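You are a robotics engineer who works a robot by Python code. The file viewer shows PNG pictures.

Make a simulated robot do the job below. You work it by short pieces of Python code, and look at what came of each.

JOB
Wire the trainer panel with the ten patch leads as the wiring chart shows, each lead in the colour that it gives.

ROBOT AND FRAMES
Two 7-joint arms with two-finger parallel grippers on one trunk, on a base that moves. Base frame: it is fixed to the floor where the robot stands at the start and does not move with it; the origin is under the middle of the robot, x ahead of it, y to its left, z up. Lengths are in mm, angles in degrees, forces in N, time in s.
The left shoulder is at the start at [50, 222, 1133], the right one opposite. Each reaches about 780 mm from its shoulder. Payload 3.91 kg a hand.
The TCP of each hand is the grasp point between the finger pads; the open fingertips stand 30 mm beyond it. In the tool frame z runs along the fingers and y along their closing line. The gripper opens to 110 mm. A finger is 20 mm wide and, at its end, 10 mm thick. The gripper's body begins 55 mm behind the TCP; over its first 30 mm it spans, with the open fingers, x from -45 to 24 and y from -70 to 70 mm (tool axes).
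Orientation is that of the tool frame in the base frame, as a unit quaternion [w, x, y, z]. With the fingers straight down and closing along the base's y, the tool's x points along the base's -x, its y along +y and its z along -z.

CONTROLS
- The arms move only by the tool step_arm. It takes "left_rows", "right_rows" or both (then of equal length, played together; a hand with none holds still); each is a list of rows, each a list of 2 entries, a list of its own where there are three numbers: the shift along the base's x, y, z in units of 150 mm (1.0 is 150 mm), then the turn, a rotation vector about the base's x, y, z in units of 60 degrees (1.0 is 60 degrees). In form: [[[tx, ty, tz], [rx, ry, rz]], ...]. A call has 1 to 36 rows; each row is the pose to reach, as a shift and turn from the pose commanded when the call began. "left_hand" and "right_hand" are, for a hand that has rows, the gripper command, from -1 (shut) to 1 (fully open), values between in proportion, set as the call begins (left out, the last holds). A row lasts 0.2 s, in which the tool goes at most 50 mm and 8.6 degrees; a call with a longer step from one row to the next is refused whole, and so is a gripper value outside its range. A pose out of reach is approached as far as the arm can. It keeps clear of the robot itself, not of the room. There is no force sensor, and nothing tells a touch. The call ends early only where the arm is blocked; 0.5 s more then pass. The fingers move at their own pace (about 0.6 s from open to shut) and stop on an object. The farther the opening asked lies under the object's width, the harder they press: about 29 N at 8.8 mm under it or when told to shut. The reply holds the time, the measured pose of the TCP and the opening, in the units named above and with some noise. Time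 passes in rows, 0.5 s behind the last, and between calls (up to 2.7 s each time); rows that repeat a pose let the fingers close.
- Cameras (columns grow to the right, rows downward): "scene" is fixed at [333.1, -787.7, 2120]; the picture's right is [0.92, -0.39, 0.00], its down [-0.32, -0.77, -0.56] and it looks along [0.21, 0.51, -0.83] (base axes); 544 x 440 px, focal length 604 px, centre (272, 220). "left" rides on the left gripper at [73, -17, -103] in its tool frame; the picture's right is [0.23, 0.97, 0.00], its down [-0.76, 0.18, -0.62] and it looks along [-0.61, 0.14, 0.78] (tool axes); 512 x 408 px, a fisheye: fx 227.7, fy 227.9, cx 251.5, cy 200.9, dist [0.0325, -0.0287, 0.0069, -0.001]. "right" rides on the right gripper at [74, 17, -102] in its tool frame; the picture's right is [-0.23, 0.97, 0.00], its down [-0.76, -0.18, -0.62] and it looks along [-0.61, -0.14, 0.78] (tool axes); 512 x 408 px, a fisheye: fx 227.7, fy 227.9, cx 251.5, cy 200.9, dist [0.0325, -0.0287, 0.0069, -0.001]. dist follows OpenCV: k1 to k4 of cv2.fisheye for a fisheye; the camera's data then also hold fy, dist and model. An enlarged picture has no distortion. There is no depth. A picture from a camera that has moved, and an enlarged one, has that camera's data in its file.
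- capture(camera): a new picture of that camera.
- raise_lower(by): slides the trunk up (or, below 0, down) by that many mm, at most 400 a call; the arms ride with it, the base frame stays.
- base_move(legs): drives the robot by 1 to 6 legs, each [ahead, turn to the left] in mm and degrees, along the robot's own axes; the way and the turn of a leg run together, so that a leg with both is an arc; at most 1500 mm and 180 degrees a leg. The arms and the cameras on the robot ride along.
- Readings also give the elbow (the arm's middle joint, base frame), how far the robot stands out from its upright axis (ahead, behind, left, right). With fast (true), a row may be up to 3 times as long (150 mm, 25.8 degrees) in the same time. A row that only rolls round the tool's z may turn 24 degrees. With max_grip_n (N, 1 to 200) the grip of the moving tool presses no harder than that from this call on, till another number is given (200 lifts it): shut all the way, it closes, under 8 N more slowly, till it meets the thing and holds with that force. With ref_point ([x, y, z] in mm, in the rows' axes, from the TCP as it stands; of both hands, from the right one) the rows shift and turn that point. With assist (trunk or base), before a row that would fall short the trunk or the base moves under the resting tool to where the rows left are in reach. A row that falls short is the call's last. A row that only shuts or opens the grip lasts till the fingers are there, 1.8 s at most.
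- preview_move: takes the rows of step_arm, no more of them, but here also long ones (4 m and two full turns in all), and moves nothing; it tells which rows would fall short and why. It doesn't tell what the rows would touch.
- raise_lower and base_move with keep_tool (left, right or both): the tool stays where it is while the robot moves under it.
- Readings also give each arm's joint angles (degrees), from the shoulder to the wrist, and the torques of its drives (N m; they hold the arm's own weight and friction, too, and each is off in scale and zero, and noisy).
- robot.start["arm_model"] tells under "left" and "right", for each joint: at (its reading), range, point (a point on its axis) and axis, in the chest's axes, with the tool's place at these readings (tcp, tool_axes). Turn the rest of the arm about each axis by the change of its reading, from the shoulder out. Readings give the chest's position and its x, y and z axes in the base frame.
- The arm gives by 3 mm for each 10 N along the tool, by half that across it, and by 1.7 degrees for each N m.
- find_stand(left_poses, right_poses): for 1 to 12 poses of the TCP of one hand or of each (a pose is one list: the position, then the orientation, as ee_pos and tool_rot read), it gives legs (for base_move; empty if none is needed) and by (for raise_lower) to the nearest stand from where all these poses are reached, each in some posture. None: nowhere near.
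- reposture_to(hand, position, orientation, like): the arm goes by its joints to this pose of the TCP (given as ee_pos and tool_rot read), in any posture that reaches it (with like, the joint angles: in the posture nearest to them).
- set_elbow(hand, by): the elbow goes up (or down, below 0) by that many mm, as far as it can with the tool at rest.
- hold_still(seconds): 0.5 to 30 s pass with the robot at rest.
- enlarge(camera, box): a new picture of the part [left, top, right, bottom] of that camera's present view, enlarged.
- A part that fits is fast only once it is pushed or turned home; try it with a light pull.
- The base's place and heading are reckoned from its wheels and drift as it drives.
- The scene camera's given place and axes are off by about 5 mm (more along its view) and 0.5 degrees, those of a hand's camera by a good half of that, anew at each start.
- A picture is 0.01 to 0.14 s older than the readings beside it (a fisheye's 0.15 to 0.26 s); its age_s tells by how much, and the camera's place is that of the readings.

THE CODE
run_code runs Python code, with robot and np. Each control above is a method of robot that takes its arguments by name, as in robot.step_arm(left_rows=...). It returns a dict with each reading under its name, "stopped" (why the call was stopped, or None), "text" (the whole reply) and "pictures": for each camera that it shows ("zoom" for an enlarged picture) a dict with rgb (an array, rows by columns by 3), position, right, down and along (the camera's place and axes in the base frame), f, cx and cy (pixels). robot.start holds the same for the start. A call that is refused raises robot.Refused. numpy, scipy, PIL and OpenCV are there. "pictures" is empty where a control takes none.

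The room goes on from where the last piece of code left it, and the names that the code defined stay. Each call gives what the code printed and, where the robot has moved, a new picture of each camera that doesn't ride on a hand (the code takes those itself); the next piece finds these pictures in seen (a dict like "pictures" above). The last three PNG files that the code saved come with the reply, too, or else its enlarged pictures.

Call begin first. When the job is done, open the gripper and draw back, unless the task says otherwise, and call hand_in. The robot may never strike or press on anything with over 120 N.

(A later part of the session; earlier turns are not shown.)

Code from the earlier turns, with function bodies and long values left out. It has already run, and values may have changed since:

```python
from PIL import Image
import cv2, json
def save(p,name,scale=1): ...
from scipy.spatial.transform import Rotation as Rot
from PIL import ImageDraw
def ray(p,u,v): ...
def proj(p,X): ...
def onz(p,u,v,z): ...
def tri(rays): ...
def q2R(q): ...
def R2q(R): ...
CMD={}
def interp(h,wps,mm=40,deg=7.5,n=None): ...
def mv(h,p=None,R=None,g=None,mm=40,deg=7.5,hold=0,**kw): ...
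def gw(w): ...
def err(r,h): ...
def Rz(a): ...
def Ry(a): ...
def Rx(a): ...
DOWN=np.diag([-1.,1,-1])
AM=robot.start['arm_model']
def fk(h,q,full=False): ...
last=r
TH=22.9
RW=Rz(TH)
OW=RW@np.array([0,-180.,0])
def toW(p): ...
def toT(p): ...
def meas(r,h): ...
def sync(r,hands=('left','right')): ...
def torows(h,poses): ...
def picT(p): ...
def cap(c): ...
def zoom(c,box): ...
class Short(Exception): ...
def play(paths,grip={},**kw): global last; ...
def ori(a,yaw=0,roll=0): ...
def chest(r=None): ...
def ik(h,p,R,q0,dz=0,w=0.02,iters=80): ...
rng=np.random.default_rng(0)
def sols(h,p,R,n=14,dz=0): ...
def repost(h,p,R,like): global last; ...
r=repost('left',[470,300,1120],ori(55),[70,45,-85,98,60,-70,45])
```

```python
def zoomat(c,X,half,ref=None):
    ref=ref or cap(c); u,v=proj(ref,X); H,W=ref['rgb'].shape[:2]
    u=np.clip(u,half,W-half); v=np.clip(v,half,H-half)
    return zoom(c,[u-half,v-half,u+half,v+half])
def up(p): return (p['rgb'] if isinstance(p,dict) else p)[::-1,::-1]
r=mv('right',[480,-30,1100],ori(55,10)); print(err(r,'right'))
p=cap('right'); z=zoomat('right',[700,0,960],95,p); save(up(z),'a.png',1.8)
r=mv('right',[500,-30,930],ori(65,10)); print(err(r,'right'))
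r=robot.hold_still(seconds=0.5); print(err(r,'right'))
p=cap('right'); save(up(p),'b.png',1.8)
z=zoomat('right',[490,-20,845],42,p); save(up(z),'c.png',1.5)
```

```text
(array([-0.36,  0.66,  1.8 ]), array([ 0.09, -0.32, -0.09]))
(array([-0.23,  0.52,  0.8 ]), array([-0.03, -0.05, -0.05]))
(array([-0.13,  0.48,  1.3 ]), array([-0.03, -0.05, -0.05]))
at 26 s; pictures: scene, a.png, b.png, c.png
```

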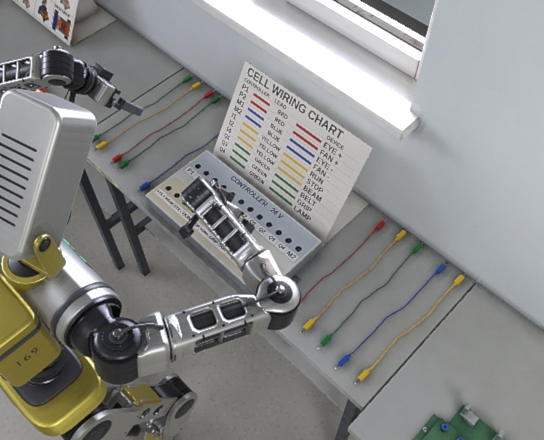

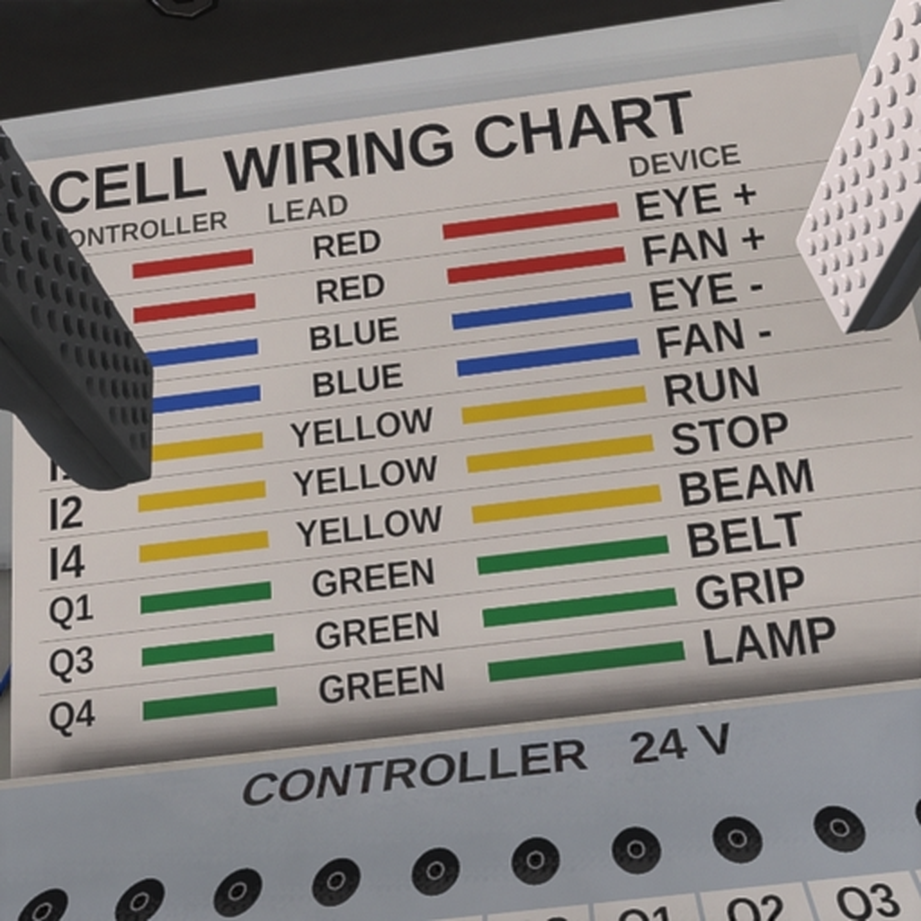

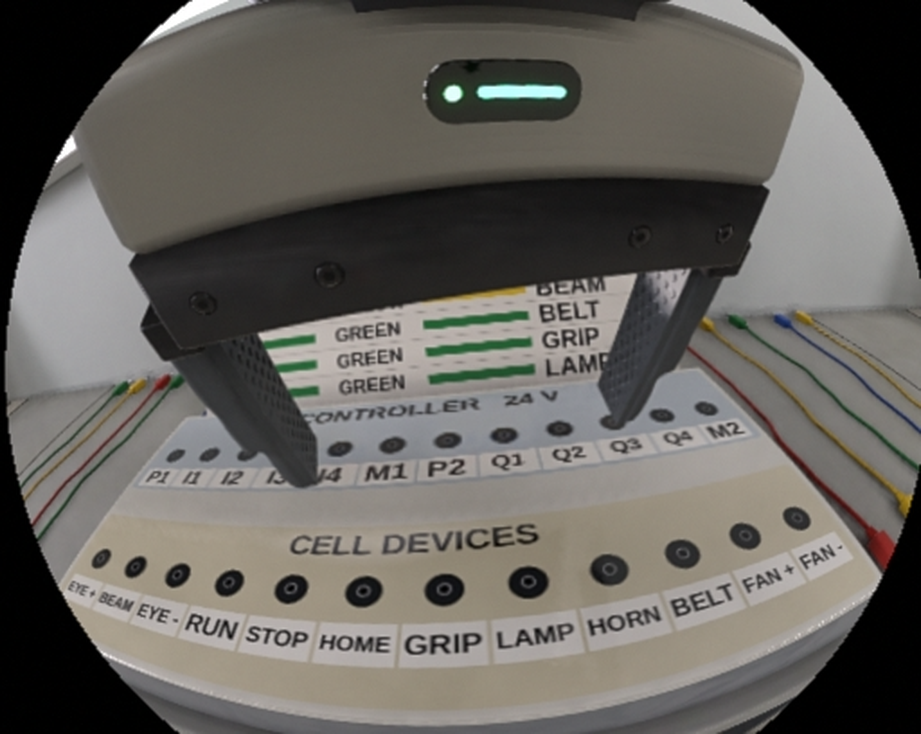

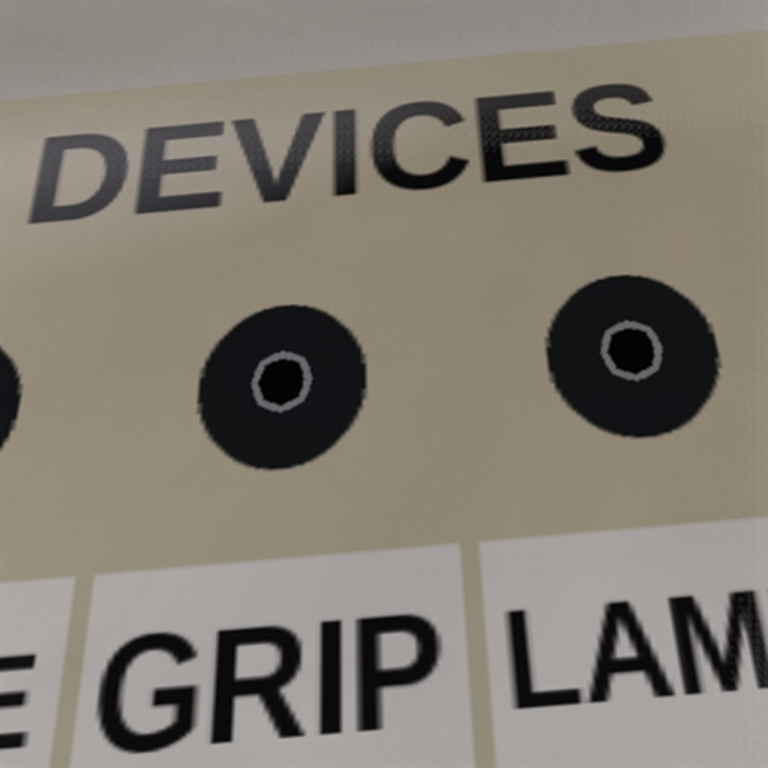

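```python
CAL={'left':[],'right':[]}
def settle(t=0.5):
    global last
    last=robot.hold_still(seconds=t); return last
def calset(h,s):
    for p,a,yaw in [([500,s*30,930],65,-s*10),([510,s*110,925],55,0),([560,s*20,950],60,-s*35),([570,s*130,950],80,s*15),([520,s*60,1000],85,-s*30),([590,s*60,930],55,0),([500,s*0,1020],65,0),([530,s*140,940],70,-s*45),([540,s*50,930],85,s*20)]:
        try: mv(h,p,ori(a,yaw))
        except Short: pass
        r=settle(1.0); CAL[h].append((meas(r,h),cap(h))); print(h,p,err(r,h),np.round(r[h+'_joint angles']))
calset('right',-1)
mv('right',[470,-300,1100],ori(55))
calset('left',1)
mv('left',[470,300,1100],ori(55))
save(np.vstack([np.hstack([up(CAL['left'][3*j+i][1]) for i in range(3)]) for j in range(3)]),'a.png',0.7)
```

```text
right [500, -30, 930] (array([-0.13,  0.48,  1.3 ]), array([-0.03, -0.05, -0.05])) [ 79.  26. -84. 108.  57. -86.  72.]
right [510, -110, 925] (array([-0.29,  0.98, -1.2 ]), array([-0.12, -0.29,  0.32])) [ 76.  40. -85. 118.  43. -84.  80.]
right [560, -20, 950] (array([ 1.04,  0.13, -0.2 ]), array([ 0.21, -0.04, -0.  ])) [ 81.  28. -84.  97.  65. -68.  36.]
right [570, -130, 950] (array([-0.98, -1.03, -0.4 ]), array([-0.13, -0.32,  0.15])) [ 84.  30. -82.  85.  75. -91.  69.]
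right [520, -60, 1000] (array([-0.19, -0.96,  0.  ]), array([ 0.06,  0.01, -0.02])) [ 89.  24. -80.  89.  86. -96.  35.]
right [590, -60, 930] (array([-1.59, -0.2 , -0.3 ]), array([ 0.15, -0.2 , -0.09])) [ 79.  25. -87.  95.  46. -78.  74.]
right [500, 0, 1020] (array([-0.14, -1.52, -0.8 ]), array([-0.05, -0.11,  0.15])) [ 87.  17. -78. 103.  64. -99.  81.]
right [530, -140, 940] (array([-0.25, -2.02, -1.6 ]), array([ 0.2 , -0.3 , -0.11])) [ 76.  46. -77. 103.  77. -75.  11.]
right [540, -50, 930] (array([-0.02, -1.24, -0.2 ]), array([ 0.02,  0.07, -0.15])) [ 78.  18. -78.  82.  73. -95.  81.]
left [500, 30, 930] (array([-0.53, -0.84, -0.4 ]), array([ 0.26,  0.07, -0.15])) [ 80.  23. -88. 106.  57. -84.  74.]
left [510, 110, 925] (array([ 0.43, -0.15, -0.4 ]), array([0.28, 0.03, 0.04])) [ 79.  36. -91. 116.  44. -83.  83.]
left [560, 20, 950] (array([ 0.67, -0.41, -0.6 ]), array([ 0.09, -0.15,  0.01])) [ 83.  25. -88.  95.  65. -66.  39.]
left [570, 130, 950] (array([ 1.  , -2.42, -0.8 ]), array([-0.01,  0.17, -0.19])) [ 86.  27. -86.  83.  77. -89.  71.]
left [520, 60, 1000] (array([-0.38, -0.6 , -1.1 ]), array([ 0.32,  0.17, -0.35])) [ 90.  21. -82.  87.  86. -94.  35.]
left [590, 60, 930] (array([ 0.96, -0.56, -1.3 ]), array([-0.12,  0.26, -0.11])) [ 81.  22. -91.  92.  48. -76.  76.]
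left [500, 0, 1020] (array([-0.77, -1.47, -1.3 ]), array([ 0.16, -0.01, -0.18])) [ 89.  14. -82. 100.  65. -96.  83.]
left [530, 140, 940] (array([ 2. , -3. ,  0.3]), array([ 0.16, -0.06, -0.13])) [ 78.  42. -81. 101.  77. -73.  13.]
left [540, 50, 930] (array([ 1.12, -0.12, -0.1 ]), array([-0.09,  0.42, -0.3 ])) [ 82.  16. -84.  79.  77. -92.  82.]
at 79 s; pictures: scene, a.png
```

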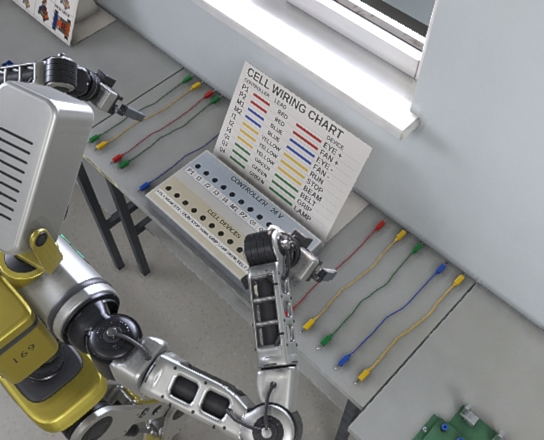

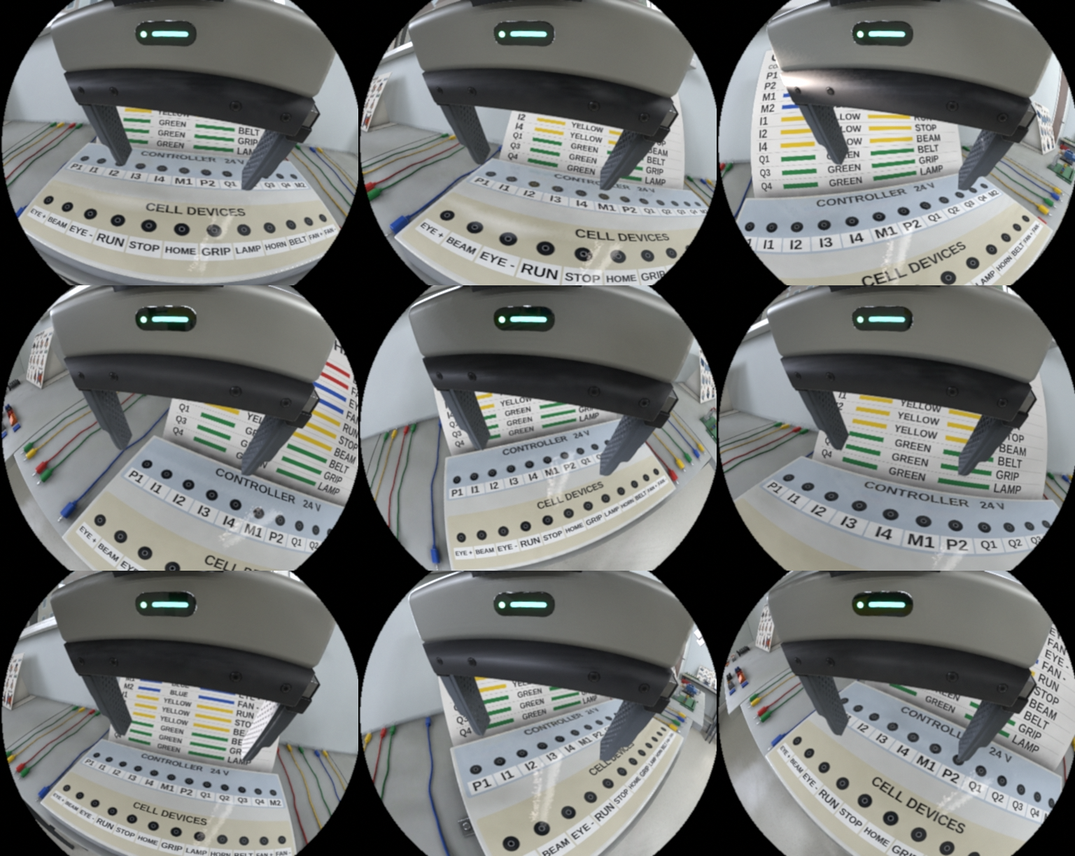

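```python
from scipy.optimize import least_squares
def projv(p,X):
    d=np.asarray(X,float)-p['position']; x,y,z=d@p['right'],d@p['down'],d@p['along']
    fx=p['f']; fy=p.get('fy',fx)
    if p.get('model')=='fisheye':
        r=np.hypot(x,y)+1e-9; t=np.arctan2(r,z); k=p['dist']; td=t*(1+k[0]*t**2+k[1]*t**4+k[2]*t**6+k[3]*t**8)
        return np.stack([p['cx']+fx*td*x/r,p['cy']+fy*td*y/r],-1)
    return np.stack([p['cx']+fx*x/z,p['cy']+fy*y/z],-1)
PIX=0.0
def rect(p,C,half,res,e1=(0,-1,0),e2=(-1,0,0)):
    hx,hy=(half,half) if np.isscalar(half) else half
    A,B=np.meshgrid(np.arange(-hx,hx+1e-6,res),np.arange(-hy,hy+1e-6,res))
    X=np.array(C,float)+A[...,None]*np.array(e1)+B[...,None]*np.array(e2)
    uv=(projv(p,X)-PIX).astype(np.float32)
    return cv2.remap(p['rgb'],uv[...,0],uv[...,1],cv2.INTER_CUBIC),X
def circ(P):
    A=np.c_[2*P,np.ones(len(P))]; s=np.linalg.lstsq(A,(P**2).sum(1),rcond=None)[0]
    r=np.sqrt(s[2]+s[0]**2+s[1]**2); return s[:2],r,np.hypot(*(P-s[:2]).T)-r
def disc(p,C,half=18):
    im,X=rect(p,C,half,0.25); g=im.astype(np.float32).mean(2)
    if (g<3).mean()>0.05 and p.get('model'): return None
    bg=np.percentile(g,70); dk=np.percentile(g,6)
    if bg-dk<20: return None
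    m=(g<(bg+dk)/2).astype(np.uint8)
    cs,_=cv2.findContours(m,cv2.RETR_EXTERNAL,cv2.CHAIN_APPROX_NONE); best=None
    for c in cs:
        if len(c)<100: continue
        c=c[:,0]; P=X[c[:,1],c[:,0],:2]; cc,r,res=circ(P)
        if 6.5<r<10 and res.std()<0.45: best=(np.r_[cc,C[2]],r,res.std())
    return best
PAN=np.array([489.,0,845,0,33.6,103.5])
def sock(row,i,P=None):
    P=PAN if P is None else P
    return np.array(P[:3])+Rz(P[3])@np.array([P[5]*(row=='c'),(5.5-i)*P[4],0])
HE={'left':np.zeros(6),'right':np.zeros(6)}
def fixp(p,he):
    p=dict(p); M=np.array([p['right'],p['down'],p['along']]).T
    p['position']=p['position']+M@he[:3]; M=M@Rot.from_rotvec(np.radians(he[3:6])).as_matrix()
    p['right'],p['down'],p['along']=M.T; return p
def detect_all():
    obs=[]
    for h in CAL:
        for k,(pose,p0) in enumerate(CAL[h]):
            p=fixp(p0,HE[h])
            for row in 'dc':
                for i in range(12):
                    C=sock(row,i); d=C-p['position']
                    if np.linalg.norm(d)>290 or -d[2]/np.linalg.norm(d)<0.5: continue
                    b=disc(p,C)
                    if b: obs.append((h,k,row,i,projv(p,b[0]),b[1],b[0]-C))
    return obs
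def resid(x,obs):
    he={'left':x[6:12],'right':x[12:18]}; P={(h,k):fixp(CAL[h][k][1],he[h]) for h in CAL for k in range(len(CAL[h]))}
    return np.r_[np.concatenate([projv(P[h,k],sock(row,i,x[:6]))-uv for h,k,row,i,uv,_,_ in obs]),x[6:]*np.array([.1,.1,.1,1,1,1]*2)*0.3]
for it in range(3):
    obs=detect_all(); print(len(obs),np.mean([o[6] for o in obs],0),np.std([o[6] for o in obs],0),np.mean([o[5] for o in obs]))
    s=least_squares(resid,np.r_[PAN,HE['left'],HE['right']],args=(obs,),loss='soft_l1')
    PAN=s.x[:6];HE={'left':s.x[6:12],'right':s.x[12:18]}; print(PAN,HE,s.fun.std())
for h in CAL:
    for k in range(9):
        o=[o[6] for o in obs if o[0]==h and o[1]==k]; print(h,k,len(o),np.mean(o,0),np.std(o,0))
```

```text
218 [-3.95  4.78  0.  ] [1.6  2.38 0.  ] 7.939127239183254
[486.73   5.24 844.43   0.27  33.88 103.57] {'left': array([ 0.82, -0.78,  4.43, -0.22,  0.32, -0.16]), 'right': array([-0.5 ,  0.23,  3.93,  0.39,  0.39, -0.45])} 0.6742005345988284
223 [-0.05 -0.08  0.  ] [0.66 0.79 0.  ] 7.8510181000033095
[486.66   5.28 844.34   0.27  33.89 103.62] {'left': array([ 1.14, -0.83,  4.4 , -0.21,  0.26, -0.18]), 'right': array([-0.41,  0.13,  3.84,  0.38,  0.37, -0.45])} 0.6652817815618014
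223 [-0.05 -0.09  0.  ] [0.66 0.8  0.  ] 7.854564766442781
[486.66   5.29 844.33   0.27  33.89 103.63] {'left': array([ 1.15, -0.83,  4.4 , -0.21,  0.26, -0.18]), 'right': array([-0.41,  0.13,  3.84,  0.38,  0.37, -0.45])} 0.6658903173798018
left 0 18 [-0.04 -1.    0.  ] [0.15 0.27 0.  ]
left 1 9 [-0.75 -0.53  0.  ] [0.12 0.24 0.  ]
left 2 13 [-0.17 -0.42  0.  ] [0.08 0.1  0.  ]
left 3 12 [0.36 0.48 0.  ] [0.19 0.26 0.  ]
left 4 11 [0.33 0.45 0.  ] [0.06 0.1  0.  ]
left 5 10 [0.63 0.79 0.  ] [0.14 0.44 0.  ]
left 6 9 [-0.72  0.62  0.  ] [0.09 0.04 0.  ]
left 7 12 [ 1.32 -0.62  0.  ] [0.25 0.51 0.  ]
left 8 16 [-0.82 -0.82  0.  ] [0.16 0.6  0.  ]
right 0 19 [0.09 0.64 0.  ] [0.35 0.49 0.  ]
right 1 11 [-0.6  -0.69  0.  ] [0.87 0.56 0.  ]
right 2 14 [ 0.32 -0.37  0.  ] [0.36 0.42 0.  ]
right 3 11 [-0.5   0.75  0.  ] [0.09 0.13 0.  ]
right 4 10 [-0.13  0.48  0.  ] [0.11 0.13 0.  ]
right 5 10 [-1.17  0.8   0.  ] [0.07 0.78 0.  ]
right 6 8 [0.07 0.62 0.  ] [0.06 0.07 0.  ]
right 7 13 [ 0.87 -0.    0.  ] [0.25 0.33 0.  ]
right 8 17 [-0.28 -1.21  0.  ] [0.2  0.29 0.  ]
at 79 s; pictures: none, as the robot has not moved
```

```python
_cap=cap; _zoom=zoom
def cap(c): 
    p=picT(robot.capture(camera=c)['pictures'][c]); return fixp(p,HE[c]) if c in HE else p
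def zoom(c,box):
    p=picT(robot.enlarge(camera=c,box=[float(b) for b in box])['pictures']['zoom']); return fixp(p,HE[c]) if c in HE else p
mv('right',[480,-285,900],ori(90),g=gw(50)); settle(1)
p1=cap('right'); z1=zoomat('right',[470,-272,807],42,p1); save(up(p1),'a.png',1.5); save(z1,'b.png',2)
mv('right',[540,-340,900],ori(90)); settle(1)
p2=cap('right'); z2=zoomat('right',[470,-272,807],42,p2);  save(z2,'c.png',2)
```

```text
at 84 s; pictures: scene, a.png, b.png, c.png
```

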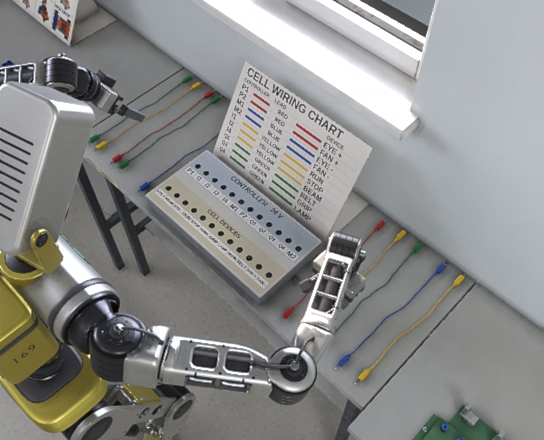

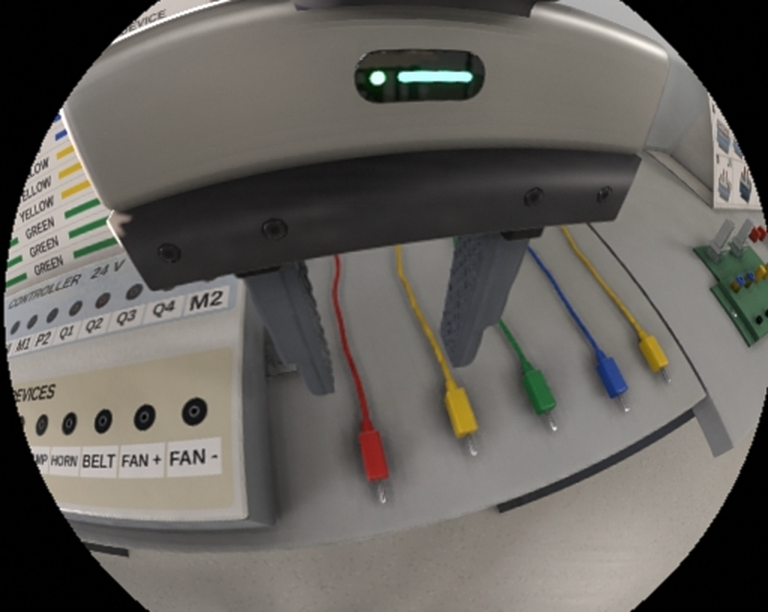

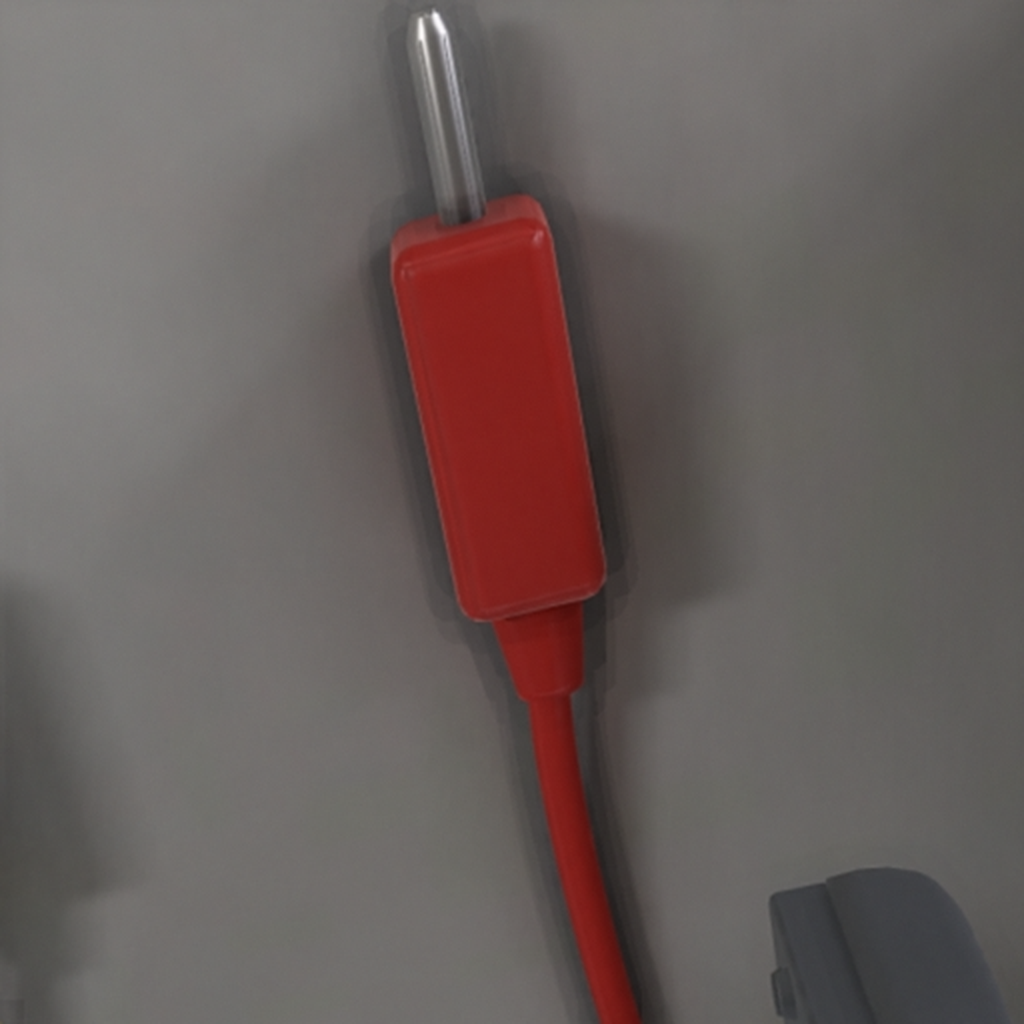

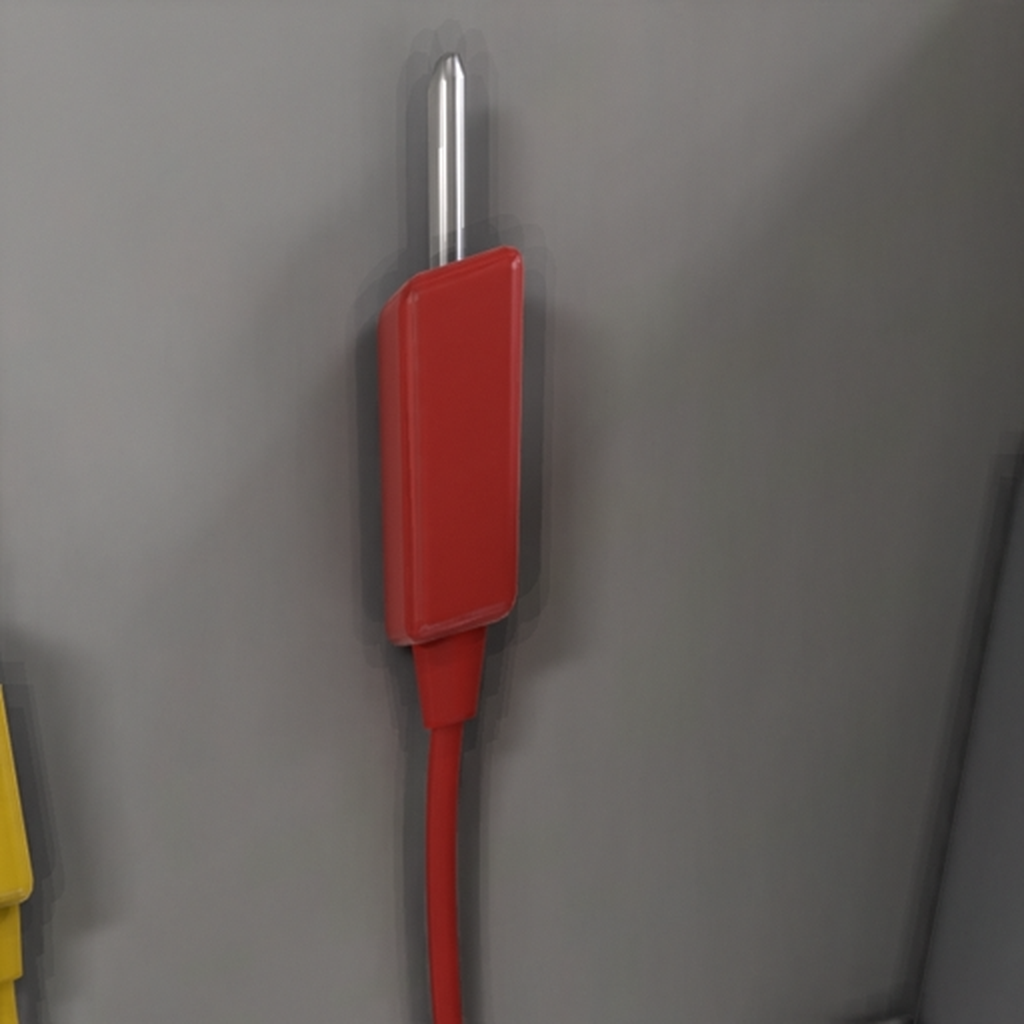

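```python
for nm,a,b in [('tip',(426,12),(451,54)),('boot end',(551,694),(447,724)),('c1',(406,266),(413,294)),('c2',(536,236),(514,260)),('c3',(478,611),(414,634)),('c4',(596,583),(509,606))]:
    print(nm,tri([ray(z1,a[0]/2,a[1]/2),ray(z2,b[0]/2,b[1]/2)]))
def grid(p,C,half,res,step=10,e1=(0,-1,0),e2=(-1,0,0)):
    im,X=rect(p,C,half,res,e1,e2); im=Image.fromarray(im); d=ImageDraw.Draw(im,'RGBA')
    for e,ax in ((e1,0),(e2,1)):
        k=int(np.argmax(np.abs(e))); vals=X[0,:,k] if ax==0 else X[:,0,k]
        for t in np.arange(np.ceil(vals.min()/step)*step,vals.max(),step):
            q=(t-vals[0])/(vals[1]-vals[0])
            d.line([(q,0),(q,im.height)] if ax==0 else [(0,q),(im.width,q)],fill=(0,255,255,70))
            d.text((q+2,2) if ax==0 else (2,q+1),'%d'%t,fill=(255,255,0,255))
    return np.array(im)
save(np.hstack([grid(z1,[465,-270,807],(20,40),0.1),grid(z2,[465,-270,807],(20,40),0.1)]),'a.png')
```

```text
tip (array([ 432.14, -269.89,  805.66]), [0.01, 0.01])
boot end (array([ 482.03, -270.08,  805.44]), [0.35, 0.35])
c1 (array([ 447.08, -274.6 ,  809.34]), [0.05, 0.05])
c2 (array([ 447.08, -265.02,  809.6 ]), [0.11, 0.11])
c3 (array([ 473.  , -274.54,  808.5 ]), [0.22, 0.22])
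c4 (array([ 472.79, -264.78,  809.27]), [0.06, 0.06])
at 84 s; pictures: a.png
```

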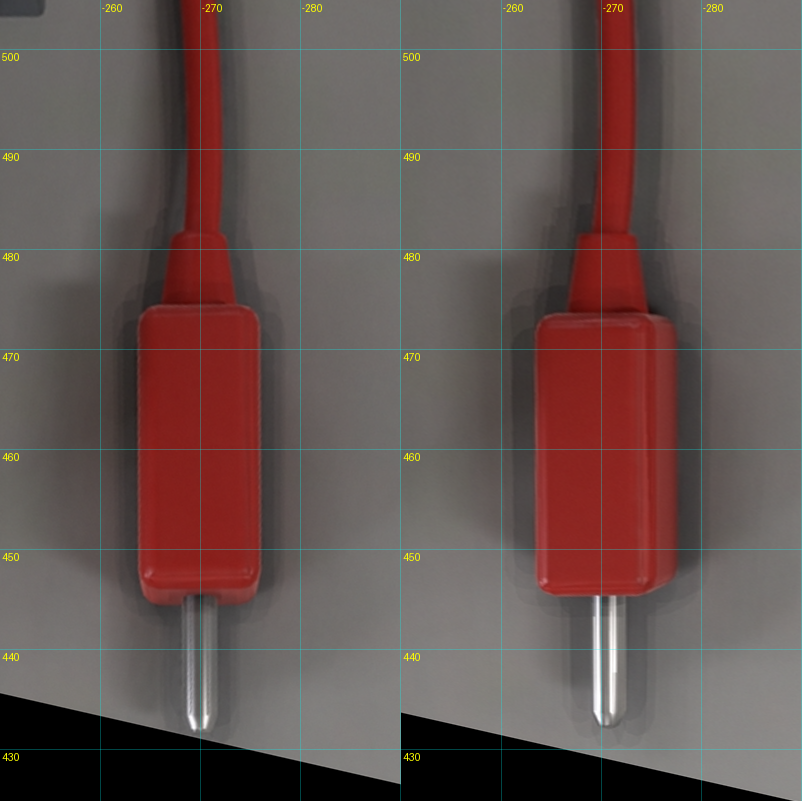

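```python
def fine(h,p,R=None,n=3,tol=0.4,atol=0.3,verbose=False,**kw):
    R=CMD[h][1] if R is None else R; p=np.array(p,float)
    r=mv(h,p,R,hold=1,**kw)
    for i in range(n):
        e,ea=err(r,h)
        if verbose: print(' fine',e,ea)
        if np.linalg.norm(e)<tol and np.linalg.norm(ea)<atol: break
        sync(r,[h]); r=mv(h,p,R,hold=1)
    return r
r=fine('right',[461,-270,860],ori(90),g=gw(26),verbose=True)
r=fine('right',[461,-270,833],mm=12,verbose=True); print(err(r,'right'),r['right_gripper_width'])
p=cap('right'); z=zoomat('right',[461,-270,807],45,p); save(up(z),'a.png',1.5)
S=picT(seen['scene']) if False else cap('scene'); save(zoomat('scene',[461,-270,820],40,S),'b.png',1.3)
```

```text
fine [ 0.12 -1.08 -0.7 ] [ 0.07 -0.25 -0.3 ]
 fine [-1.29 -0.81  0.4 ] [ 0.18 -0.27  0.42]
 fine [-0.12  1.19 -0.6 ] [-0.18  0.27 -0.17]
 fine [ 2.72 -1.1   0.1 ] [-0.31  0.18 -0.17]
 fine [-0.92  1.85  0.5 ] [ 0.18 -0.27  0.3 ]
 fine [-0.19 -0.52 -0.1 ] [ 0.49  0.13 -0.3 ]
(array([-0.72,  0.03,  0.1 ]), array([-0.43,  0.2 ,  0.28])) 25.6
at 90 s; pictures: scene, a.png, b.png
```

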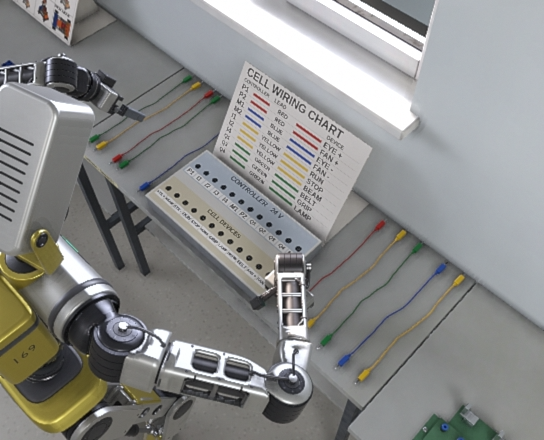

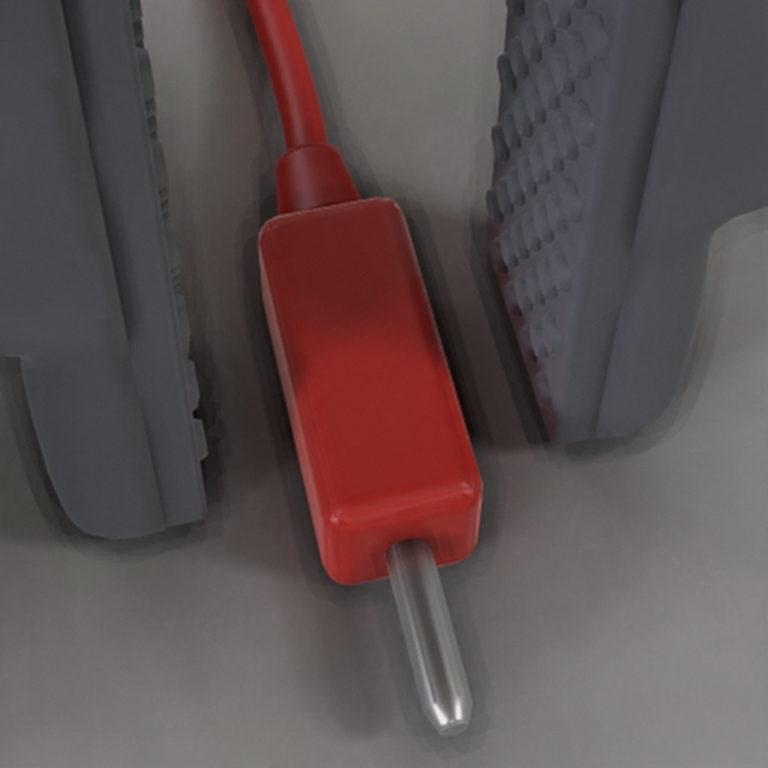

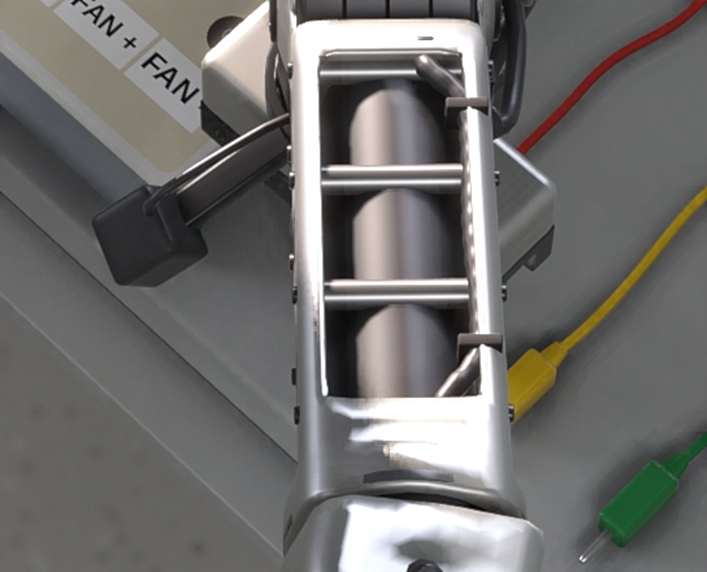

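```python
r=mv('right',g=-1,hold=3); print(r['right_gripper_width'])
mv('right',[470,-270,950],mm=25)
mv('right',[500,-275,1150],ori(70),mm=25)
r=mv('right',[430,-275,1270],ori(40),mm=25); print(r['right_gripper_width'],r['right_joint angles'])
ims=[]
for i in range(3):
    ims.append(zoomat('scene',[450,-275,1050],110,S)['rgb']); settle(0.5)
save(np.hstack(ims),'a.png',0.8)
```

```text
11.0
11.0 [104.9, 66.1, -49.2, 123.5, 82.7, -104.5, 51.2]
at 99 s; pictures: scene, a.png
```

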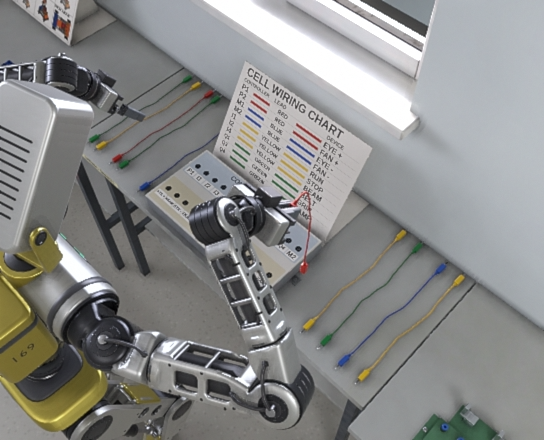

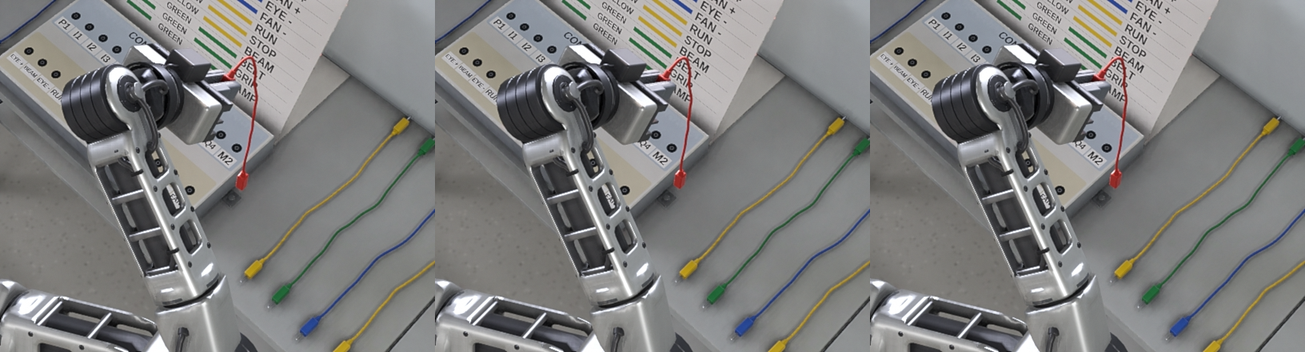

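```python
mv('right',[460,-120,1310],ori(45,10),mm=20)
r=mv('right',[460,-10,1310],ori(45,10),mm=15); print(r['right_joint angles'])
mv('left',[430,200,1050],ori(55,-30),g=gw(60))
r=settle(2); print(r['left_joint angles'])
p=cap('left'); save(up(p),'a.png',1.6)
ims=[]
for i in range(4):
    ims.append(up(zoomat('left',[510,0,1010],42,p))); settle(0.5)
save(np.hstack(ims),'b.png',0.7)
```

```text
[124.1, 19.1, -70.4, 97.4, 83.5, -100.7, 68.7]
[84.8, 70.5, -72.5, 136.4, 77.0, -71.9, 37.6]
at 110 s; pictures: scene, a.png, b.png
```

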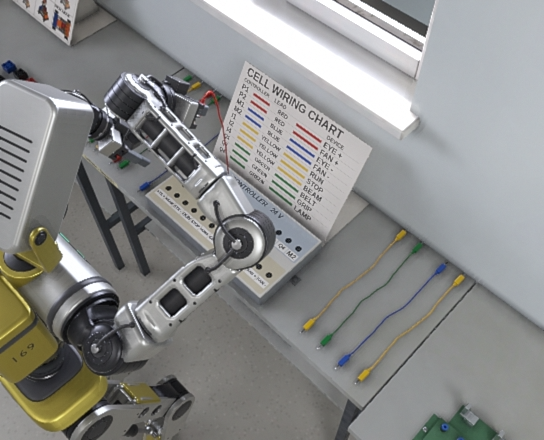

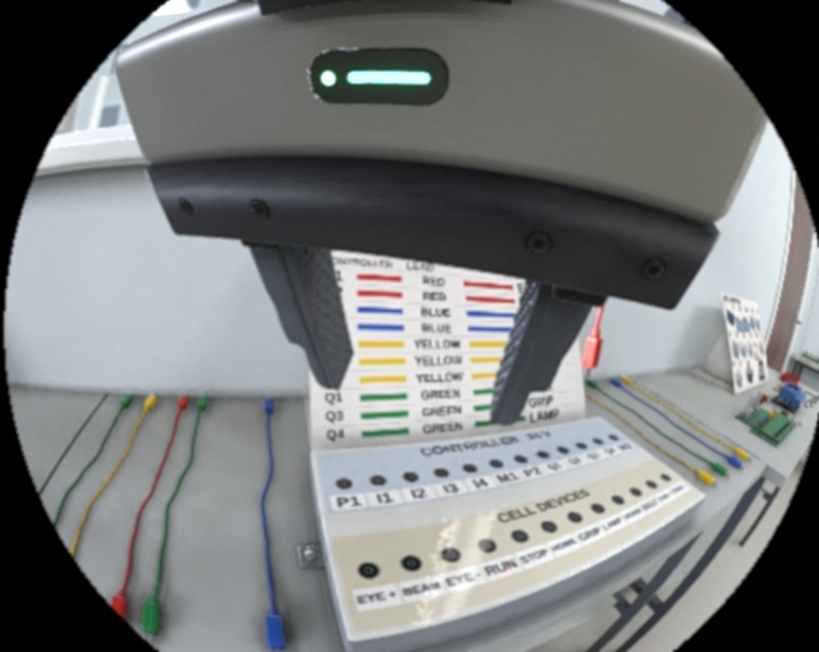

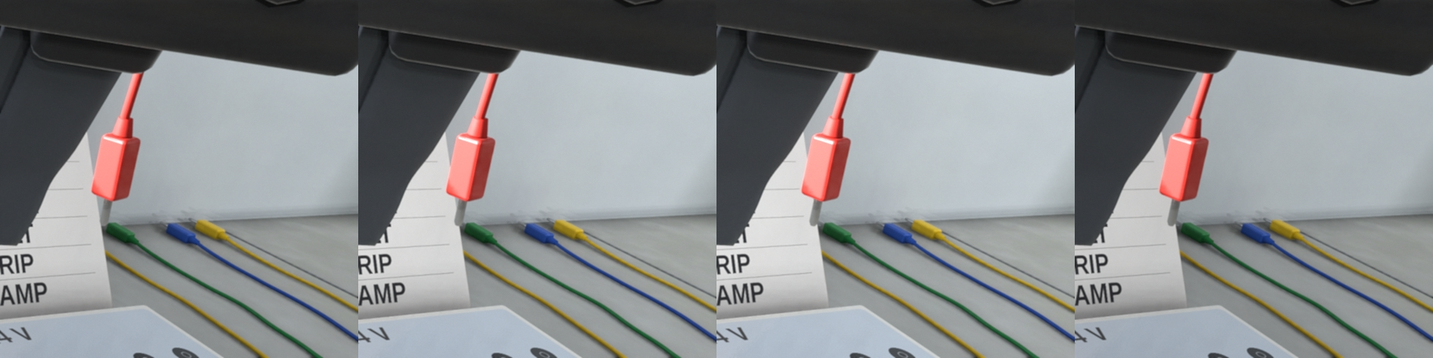

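```python
sync(last,['left']); p0=CMD['left'][0].copy()
for d in [(0,0,0),(0,0,0),(.5,0,0),(1,0,0),(1.5,0,0),(2,0,0),(1.5,0,0),(1,0,0),(1,.5,0),(1,1,0),(1,1.5,0),(1,2,0),(1,1,0),(1,1,-1),(1,1,-2),(1,1,-3),(1,1,-5),(1,1,-8),(1,1,-12)]:
    r=mv('left',p0+d,hold=1); e,ea=err(r,'left'); print(d,e+d,ea,np.array(r['left_joint angles']),r['chest position'])
```

```text
(0, 0, 0) [0.  0.  0.1] [0. 0. 0.] [ 84.8  70.5 -72.5 136.4  77.  -71.9  37.6] [100.2, -144.5, 1157.3]
(0, 0, 0) [0.  0.  0.1] [0. 0. 0.] [ 84.8  70.5 -72.5 136.4  77.  -71.9  37.6] [100.2, -144.5, 1157.3]
(0.5, 0, 0) [0. 0. 0.] [0. 0. 0.] [ 84.8  70.5 -72.5 136.4  77.  -71.9  37.6] [100.2, -144.5, 1157.3]
(1, 0, 0) [ 1.75 -0.74 -0.8 ] [0. 0. 0.] [ 84.7  70.4 -72.5 136.1  77.  -71.9  37.4] [100.3, -144.5, 1157.3]
(1.5, 0, 0) [ 1.86 -1.76  0.9 ] [0. 0. 0.] [ 84.8  70.3 -72.4 136.1  77.1 -72.   37.4] [100.2, -144.5, 1157.3]
(2, 0, 0) [ 2.88 -0.89  1.5 ] [0. 0. 0.] [ 84.8  70.2 -72.4 135.8  77.2 -72.   37.3] [100.2, -144.5, 1157.3]
(1.5, 0, 0) [ 2.79 -0.85  1.5 ] [0. 0. 0.] [ 84.8  70.2 -72.4 135.9  77.2 -72.   37.3] [100.2, -144.5, 1157.3]
(1, 0, 0) [ 1.08 -0.78  1.9 ] [0. 0. 0.] [ 84.8  70.4 -72.3 136.2  77.2 -72.1  37.5] [100.2, -144.5, 1157.3]
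(1, 0.5, 0) [ 1.25 -0.64  1.8 ] [0. 0. 0.] [ 84.8  70.4 -72.3 136.2  77.2 -72.1  37.4] [100.3, -144.5, 1157.3]
(1, 1, 0) [1.47 0.9  1.4 ] [0. 0. 0.] [ 84.8  70.7 -72.3 136.1  77.4 -71.9  37.1] [100.2, -144.5, 1157.3]
(1, 1.5, 0) [1.37 0.94 1.3 ] [0. 0. 0.] [ 84.8  70.7 -72.3 136.1  77.4 -71.9  37.1] [100.2, -144.5, 1157.3]
(1, 2, 0) [2.53 0.34 1.2 ] [0. 0. 0.] [ 84.8  70.8 -72.3 135.9  77.4 -71.9  36.9] [100.3, -144.5, 1157.3]
(1, 1, 0) [-0.46  0.96  1.8 ] [0. 0. 0.] [ 84.8  70.7 -72.3 136.1  77.4 -72.   37.1] [100.2, -144.5, 1157.3]
(1, 1, -1) [ 1.08 -0.02 -0.3 ] [0. 0. 0.] [ 84.6  70.7 -72.3 136.1  77.2 -71.8  37.1] [100.3, -144.5, 1157.3]
(1, 1, -2) [ 1.25  0.12 -1.2 ] [-0.1   0.05 -0.03] [ 84.4  70.7 -72.4 136.2  77.  -71.7  37.2] [100.3, -144.5, 1157.3]
(1, 1, -3) [ 0.87 -0.26 -1.  ] [ 0.05  0.1  -0.  ] [ 84.3  70.8 -72.5 136.2  76.7 -71.5  37.2] [100.2, -144.5, 1157.3]
(1, 1, -5) [ 1.06  0.2  -4.3 ] [ 0.05  0.1  -0.  ] [ 84.   70.8 -72.7 136.3  76.4 -71.3  37.3] [100.2, -144.5, 1157.3]
(1, 1, -8) [ 1.28  0.98 -6.5 ] [ 0.05  0.1  -0.  ] [ 83.6  70.9 -72.9 136.4  75.7 -71.   37.4] [100.3, -144.5, 1157.3]
(1, 1, -12) [  1.02   0.11 -11.3 ] [-0.07  0.03 -0.14] [ 83.   71.  -73.3 136.5  75.  -70.5  37.5] [100.3, -144.5, 1157.3]
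at 120 s; pictures: scene
```

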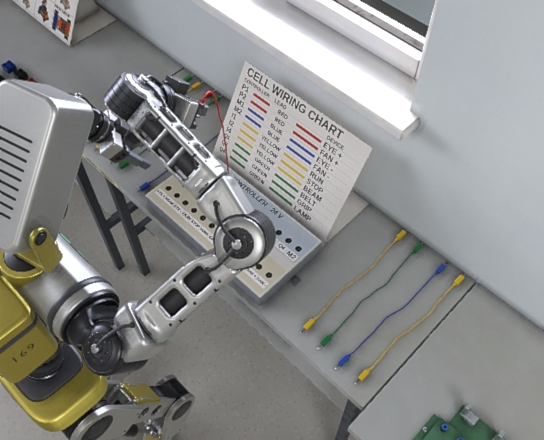

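```python
from scipy.ndimage import map_coordinates, gaussian_filter1d
DIM=dict(hx=6.,hy=5.,hz=14.,r=1.3)
_sp=np.array([[np.cos(a)*np.cos(b),np.sin(a)*np.cos(b),np.sin(b)] for a in np.linspace(0,np.pi/2,4) for b in np.linspace(0,np.pi/2,4)])
def bodypts(D=None):
    D=D or DIM; c=np.array([D['hx'],D['hy'],D['hz']])-D['r']
    return np.vstack([(c+_sp*D['r'])*[a,b,d] for a in(1,-1) for b in(1,-1) for d in(1,-1)])
_an=np.linspace(0,2*np.pi,20,endpoint=False)
def ring(r,w): return np.c_[r*np.cos(_an),r*np.sin(_an),np.full(20,w)]
BOOT=np.vstack([ring(3.7,-14),ring(2.7,-22)]); PIN=np.vstack([ring(1.7,14),ring(1.7,26.3),ring(0.9,28)])
def hull(p,X):
    uv=projv(p,X); i=cv2.convexHull(uv.astype(np.float32),returnPoints=False)[:,0]; return uv[i]
def sd(poly,m):
    e=np.roll(poly,-1,0)-poly; L=np.linalg.norm(e,axis=1); k=L>1e-3
    n=np.c_[e[k,1],-e[k,0]]/L[k,None]; P=poly[k]
    if ((P-poly.mean(0))*n).sum()<0: n=-n
    return (m@n.T-(P*n).sum(1)).max(1)
def samp(poly,step):
    e=np.roll(poly,-1,0)-poly; L=np.linalg.norm(e,axis=1)+1e-9; c=np.r_[0,np.cumsum(L)]
    t=np.arange(0,c[-1],step); i=np.searchsorted(c,t,side='right')-1
    P=poly[i]+e[i]*((t-c[i])/L[i])[:,None]; n=np.c_[e[i,1],-e[i,0]]/L[i,None]
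    if ((P-poly.mean(0))*n).sum()<0: n=-n
    return P,n
def score(rgb,col):
    f=cv2.GaussianBlur(rgb.astype(np.float32),(0,0),1.0); R,G,B=f[...,0],f[...,1],f[...,2]
    s={'red':R-np.maximum(G,B)-1.0*np.abs(G-B),'yellow':np.minimum(R,G*1.15)-B,'green':G-np.maximum(R,B*0.8),'blue':B-np.maximum(R,G*0.9)}[col]
    return s/(f.max(2)+25)
THR={'red':0.25,'yellow':0.36,'green':0.22,'blue':0.30}
def fingers(pose,w):
    p,R=pose; out=[]
    for s in(1,-1):
        X=np.array([[x,s*(w/2+y),z] for x in(-10.5,10.5) for y in(0,10.5) for z in(-55,30.5)]); out.append(p+X@R.T)
    return out
def occluded(p,X,hands):
    """X: 3d points; true if the sight line passes a finger or body of the listed (pose,width)"""
    o=np.zeros(len(X),bool)
    for (c,R),w in hands:
        a=(p['position']-c)@R; b=(X-c)@R; d=b-a
        for lo,hi in [([-11,w/2+0.6,-55],[11,w/2+11,31]),([-11,-w/2-11,-55],[11,-w/2-0.6,31]),([-24,-70,-120],[24,70,-54])]:
            t1=(np.array(lo)-a)/(d+1e-12); t2=(np.array(hi)-a)/(d+1e-12)
            tn=np.minimum(t1,t2).max(1); tf=np.maximum(t1,t2).min(1)
            o|=(tn<tf)&(tn<0.995)&(tf>0)
    return o
def edges(p,sc,c,R,col,rng_mm,hands=(),D=None):
    k=p['f']/((c-p['position'])@p['along']); out=[]
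    Xb=c+bodypts(D)@R.T; Xo=c+BOOT@R.T; hb=hull(p,Xb); ho=hull(p,Xo); hp=hull(p,c+PIN@R.T)
    for j,(X,poly,other) in enumerate(((Xb,hb,ho),(Xo,ho,hb))):
        P,n=samp(poly,k*0.8); ok=(sd(other,P)>k*0.7)
        if j==0: ok&=sd(hp,P)>k*0.7
        else: ok&=np.linalg.norm(P-projv(p,c+R@[0,0,-22.]),axis=1)>2.6*k
        if hands:
            i=cv2.convexHull(projv(p,X).astype(np.float32),returnPoints=False)[:,0]; V=X[i]
            e=np.roll(poly,-1,0)-poly; L=np.linalg.norm(e,axis=1)+1e-9; cs=np.r_[0,np.cumsum(L)]; t=np.arange(0,cs[-1],k*0.8); ii=np.searchsorted(cs,t,side='right')-1
            X3=V[ii]+(np.roll(V,-1,0)-V)[ii]*((t-cs[ii])/L[ii])[:,None]
            ok&=~occluded(p,X3,hands)
        P,n=P[ok],n[ok]; t=np.arange(-rng_mm*k-3,rng_mm*k+3,0.5)
        if len(P)==0: out.append(np.zeros((0,2))); continue
        Q=P[:,None]+n[:,None]*t[None,:,None]
        v=map_coordinates(sc,[Q[...,1],Q[...,0]],order=1,mode='nearest')-THR[col]
        cr=(v[:,:-1]>0)&(v[:,1:]<=0); cost=np.where(cr,np.abs(t[:-1])[None],1e9); i=cost.argmin(1); good=cost.min(1)<1e8
        a=v[np.arange(len(v)),i]; b=v[np.arange(len(v)),i+1]; tt=t[i]+0.5*a/(a-b+1e-9)
        out.append((P+n*tt[:,None])[good])
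    return out,k
def fitplug(pics,col,c,R,hands=(),free=None,prior=(0,0,0,0,0,0),ranges=(5,3,2,1,0.7),frame=None):
    """frame: axes of the 6 parameters (default plug's own); prior: weights to the first guess"""
    scs=[score(p['rgb'],col) for p in pics]; c0=np.array(c,float); R0=R; F=R if frame is None else frame; x=np.zeros(6+len(pics))
    def pose(x): return c0+F@x[:3],Rot.from_rotvec(np.radians(F@x[3:6])).as_matrix()@R0
    B=bodypts()
    for rg in ranges:
        c,R=pose(x); E=[edges(p,s,c,R,col,rg,hands) for p,s in zip(pics,scs)]
        def f(x):
            c,R=pose(x); o=[]
            for i,(p,(e,k)) in enumerate(zip(pics,E)):
                if len(e[0]): o.append(sd(hull(p,c+B@R.T),e[0])/k-x[6+i])
                if len(e[1]): o.append(sd(hull(p,c+BOOT@R.T),e[1])/k-x[6+i])
            pr=np.r_[x[:6]*(np.array(prior)+0.003),x[6:]*4]
            d=np.concatenate(o) if o else np.zeros(0); s=rg/5
            return np.r_[np.sign(d)*s*np.sqrt(np.log1p((d/s)**2)),pr]
        s=least_squares(f,x+1e-3,diff_step=None,x_scale=1.0,max_nfev=25); x=s.x
    c,R=pose(x); d=s.fun[:-len(x)]
    return c,R,dict(n=len(d),inl=int((np.abs(d)<0.2).sum()),rms=round(float(d.std()),2),x=x,E=E)
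def overlay(p,c,R,E=None,extra=(),flip=True):
    im=p['rgb'].copy()
    for X in (bodypts(),BOOT,PIN):
        cv2.polylines(im,[np.round(hull(p,c+X@R.T)*16).astype(np.int32)],True,(0,255,255),1,cv2.LINE_AA,4)
    if E:
        for e in E[0]:
            for q in e: cv2.circle(im,tuple(int(v) for v in np.round(q)),1,(255,0,255),-1)
    for X in extra: cv2.drawMarker(im,tuple(int(v) for v in np.round(projv(p,X))),(0,255,0),cv2.MARKER_CROSS,9,1)
    return im[::-1,::-1] if flip else im
RT=np.array([[0,0,-1],[1,0,0],[0,-1,0.]])  # lying, pin to the robot
c,R,inf=fitplug([z1,z2],'red',[460,-270,805],RT); print(c,R,{k:v for k,v in inf.items() if k!='E'})
save(np.hstack([overlay(p,c,R,e) for p,e in zip([z1,z2],inf['E'])]),'a.png',1.3)
```

```text
[ 459.72 -269.99  804.76] [[ 0.    0.02 -1.  ]
 [ 1.   -0.07  0.  ]
 [-0.07 -1.   -0.02]] {'n': 241, 'inl': 217, 'rms': 0.1, 'x': array([ 0.01,  0.24,  0.28, -1.12,  0.05,  3.86,  0.06,  0.07])}
at 120 s; pictures: a.png
```

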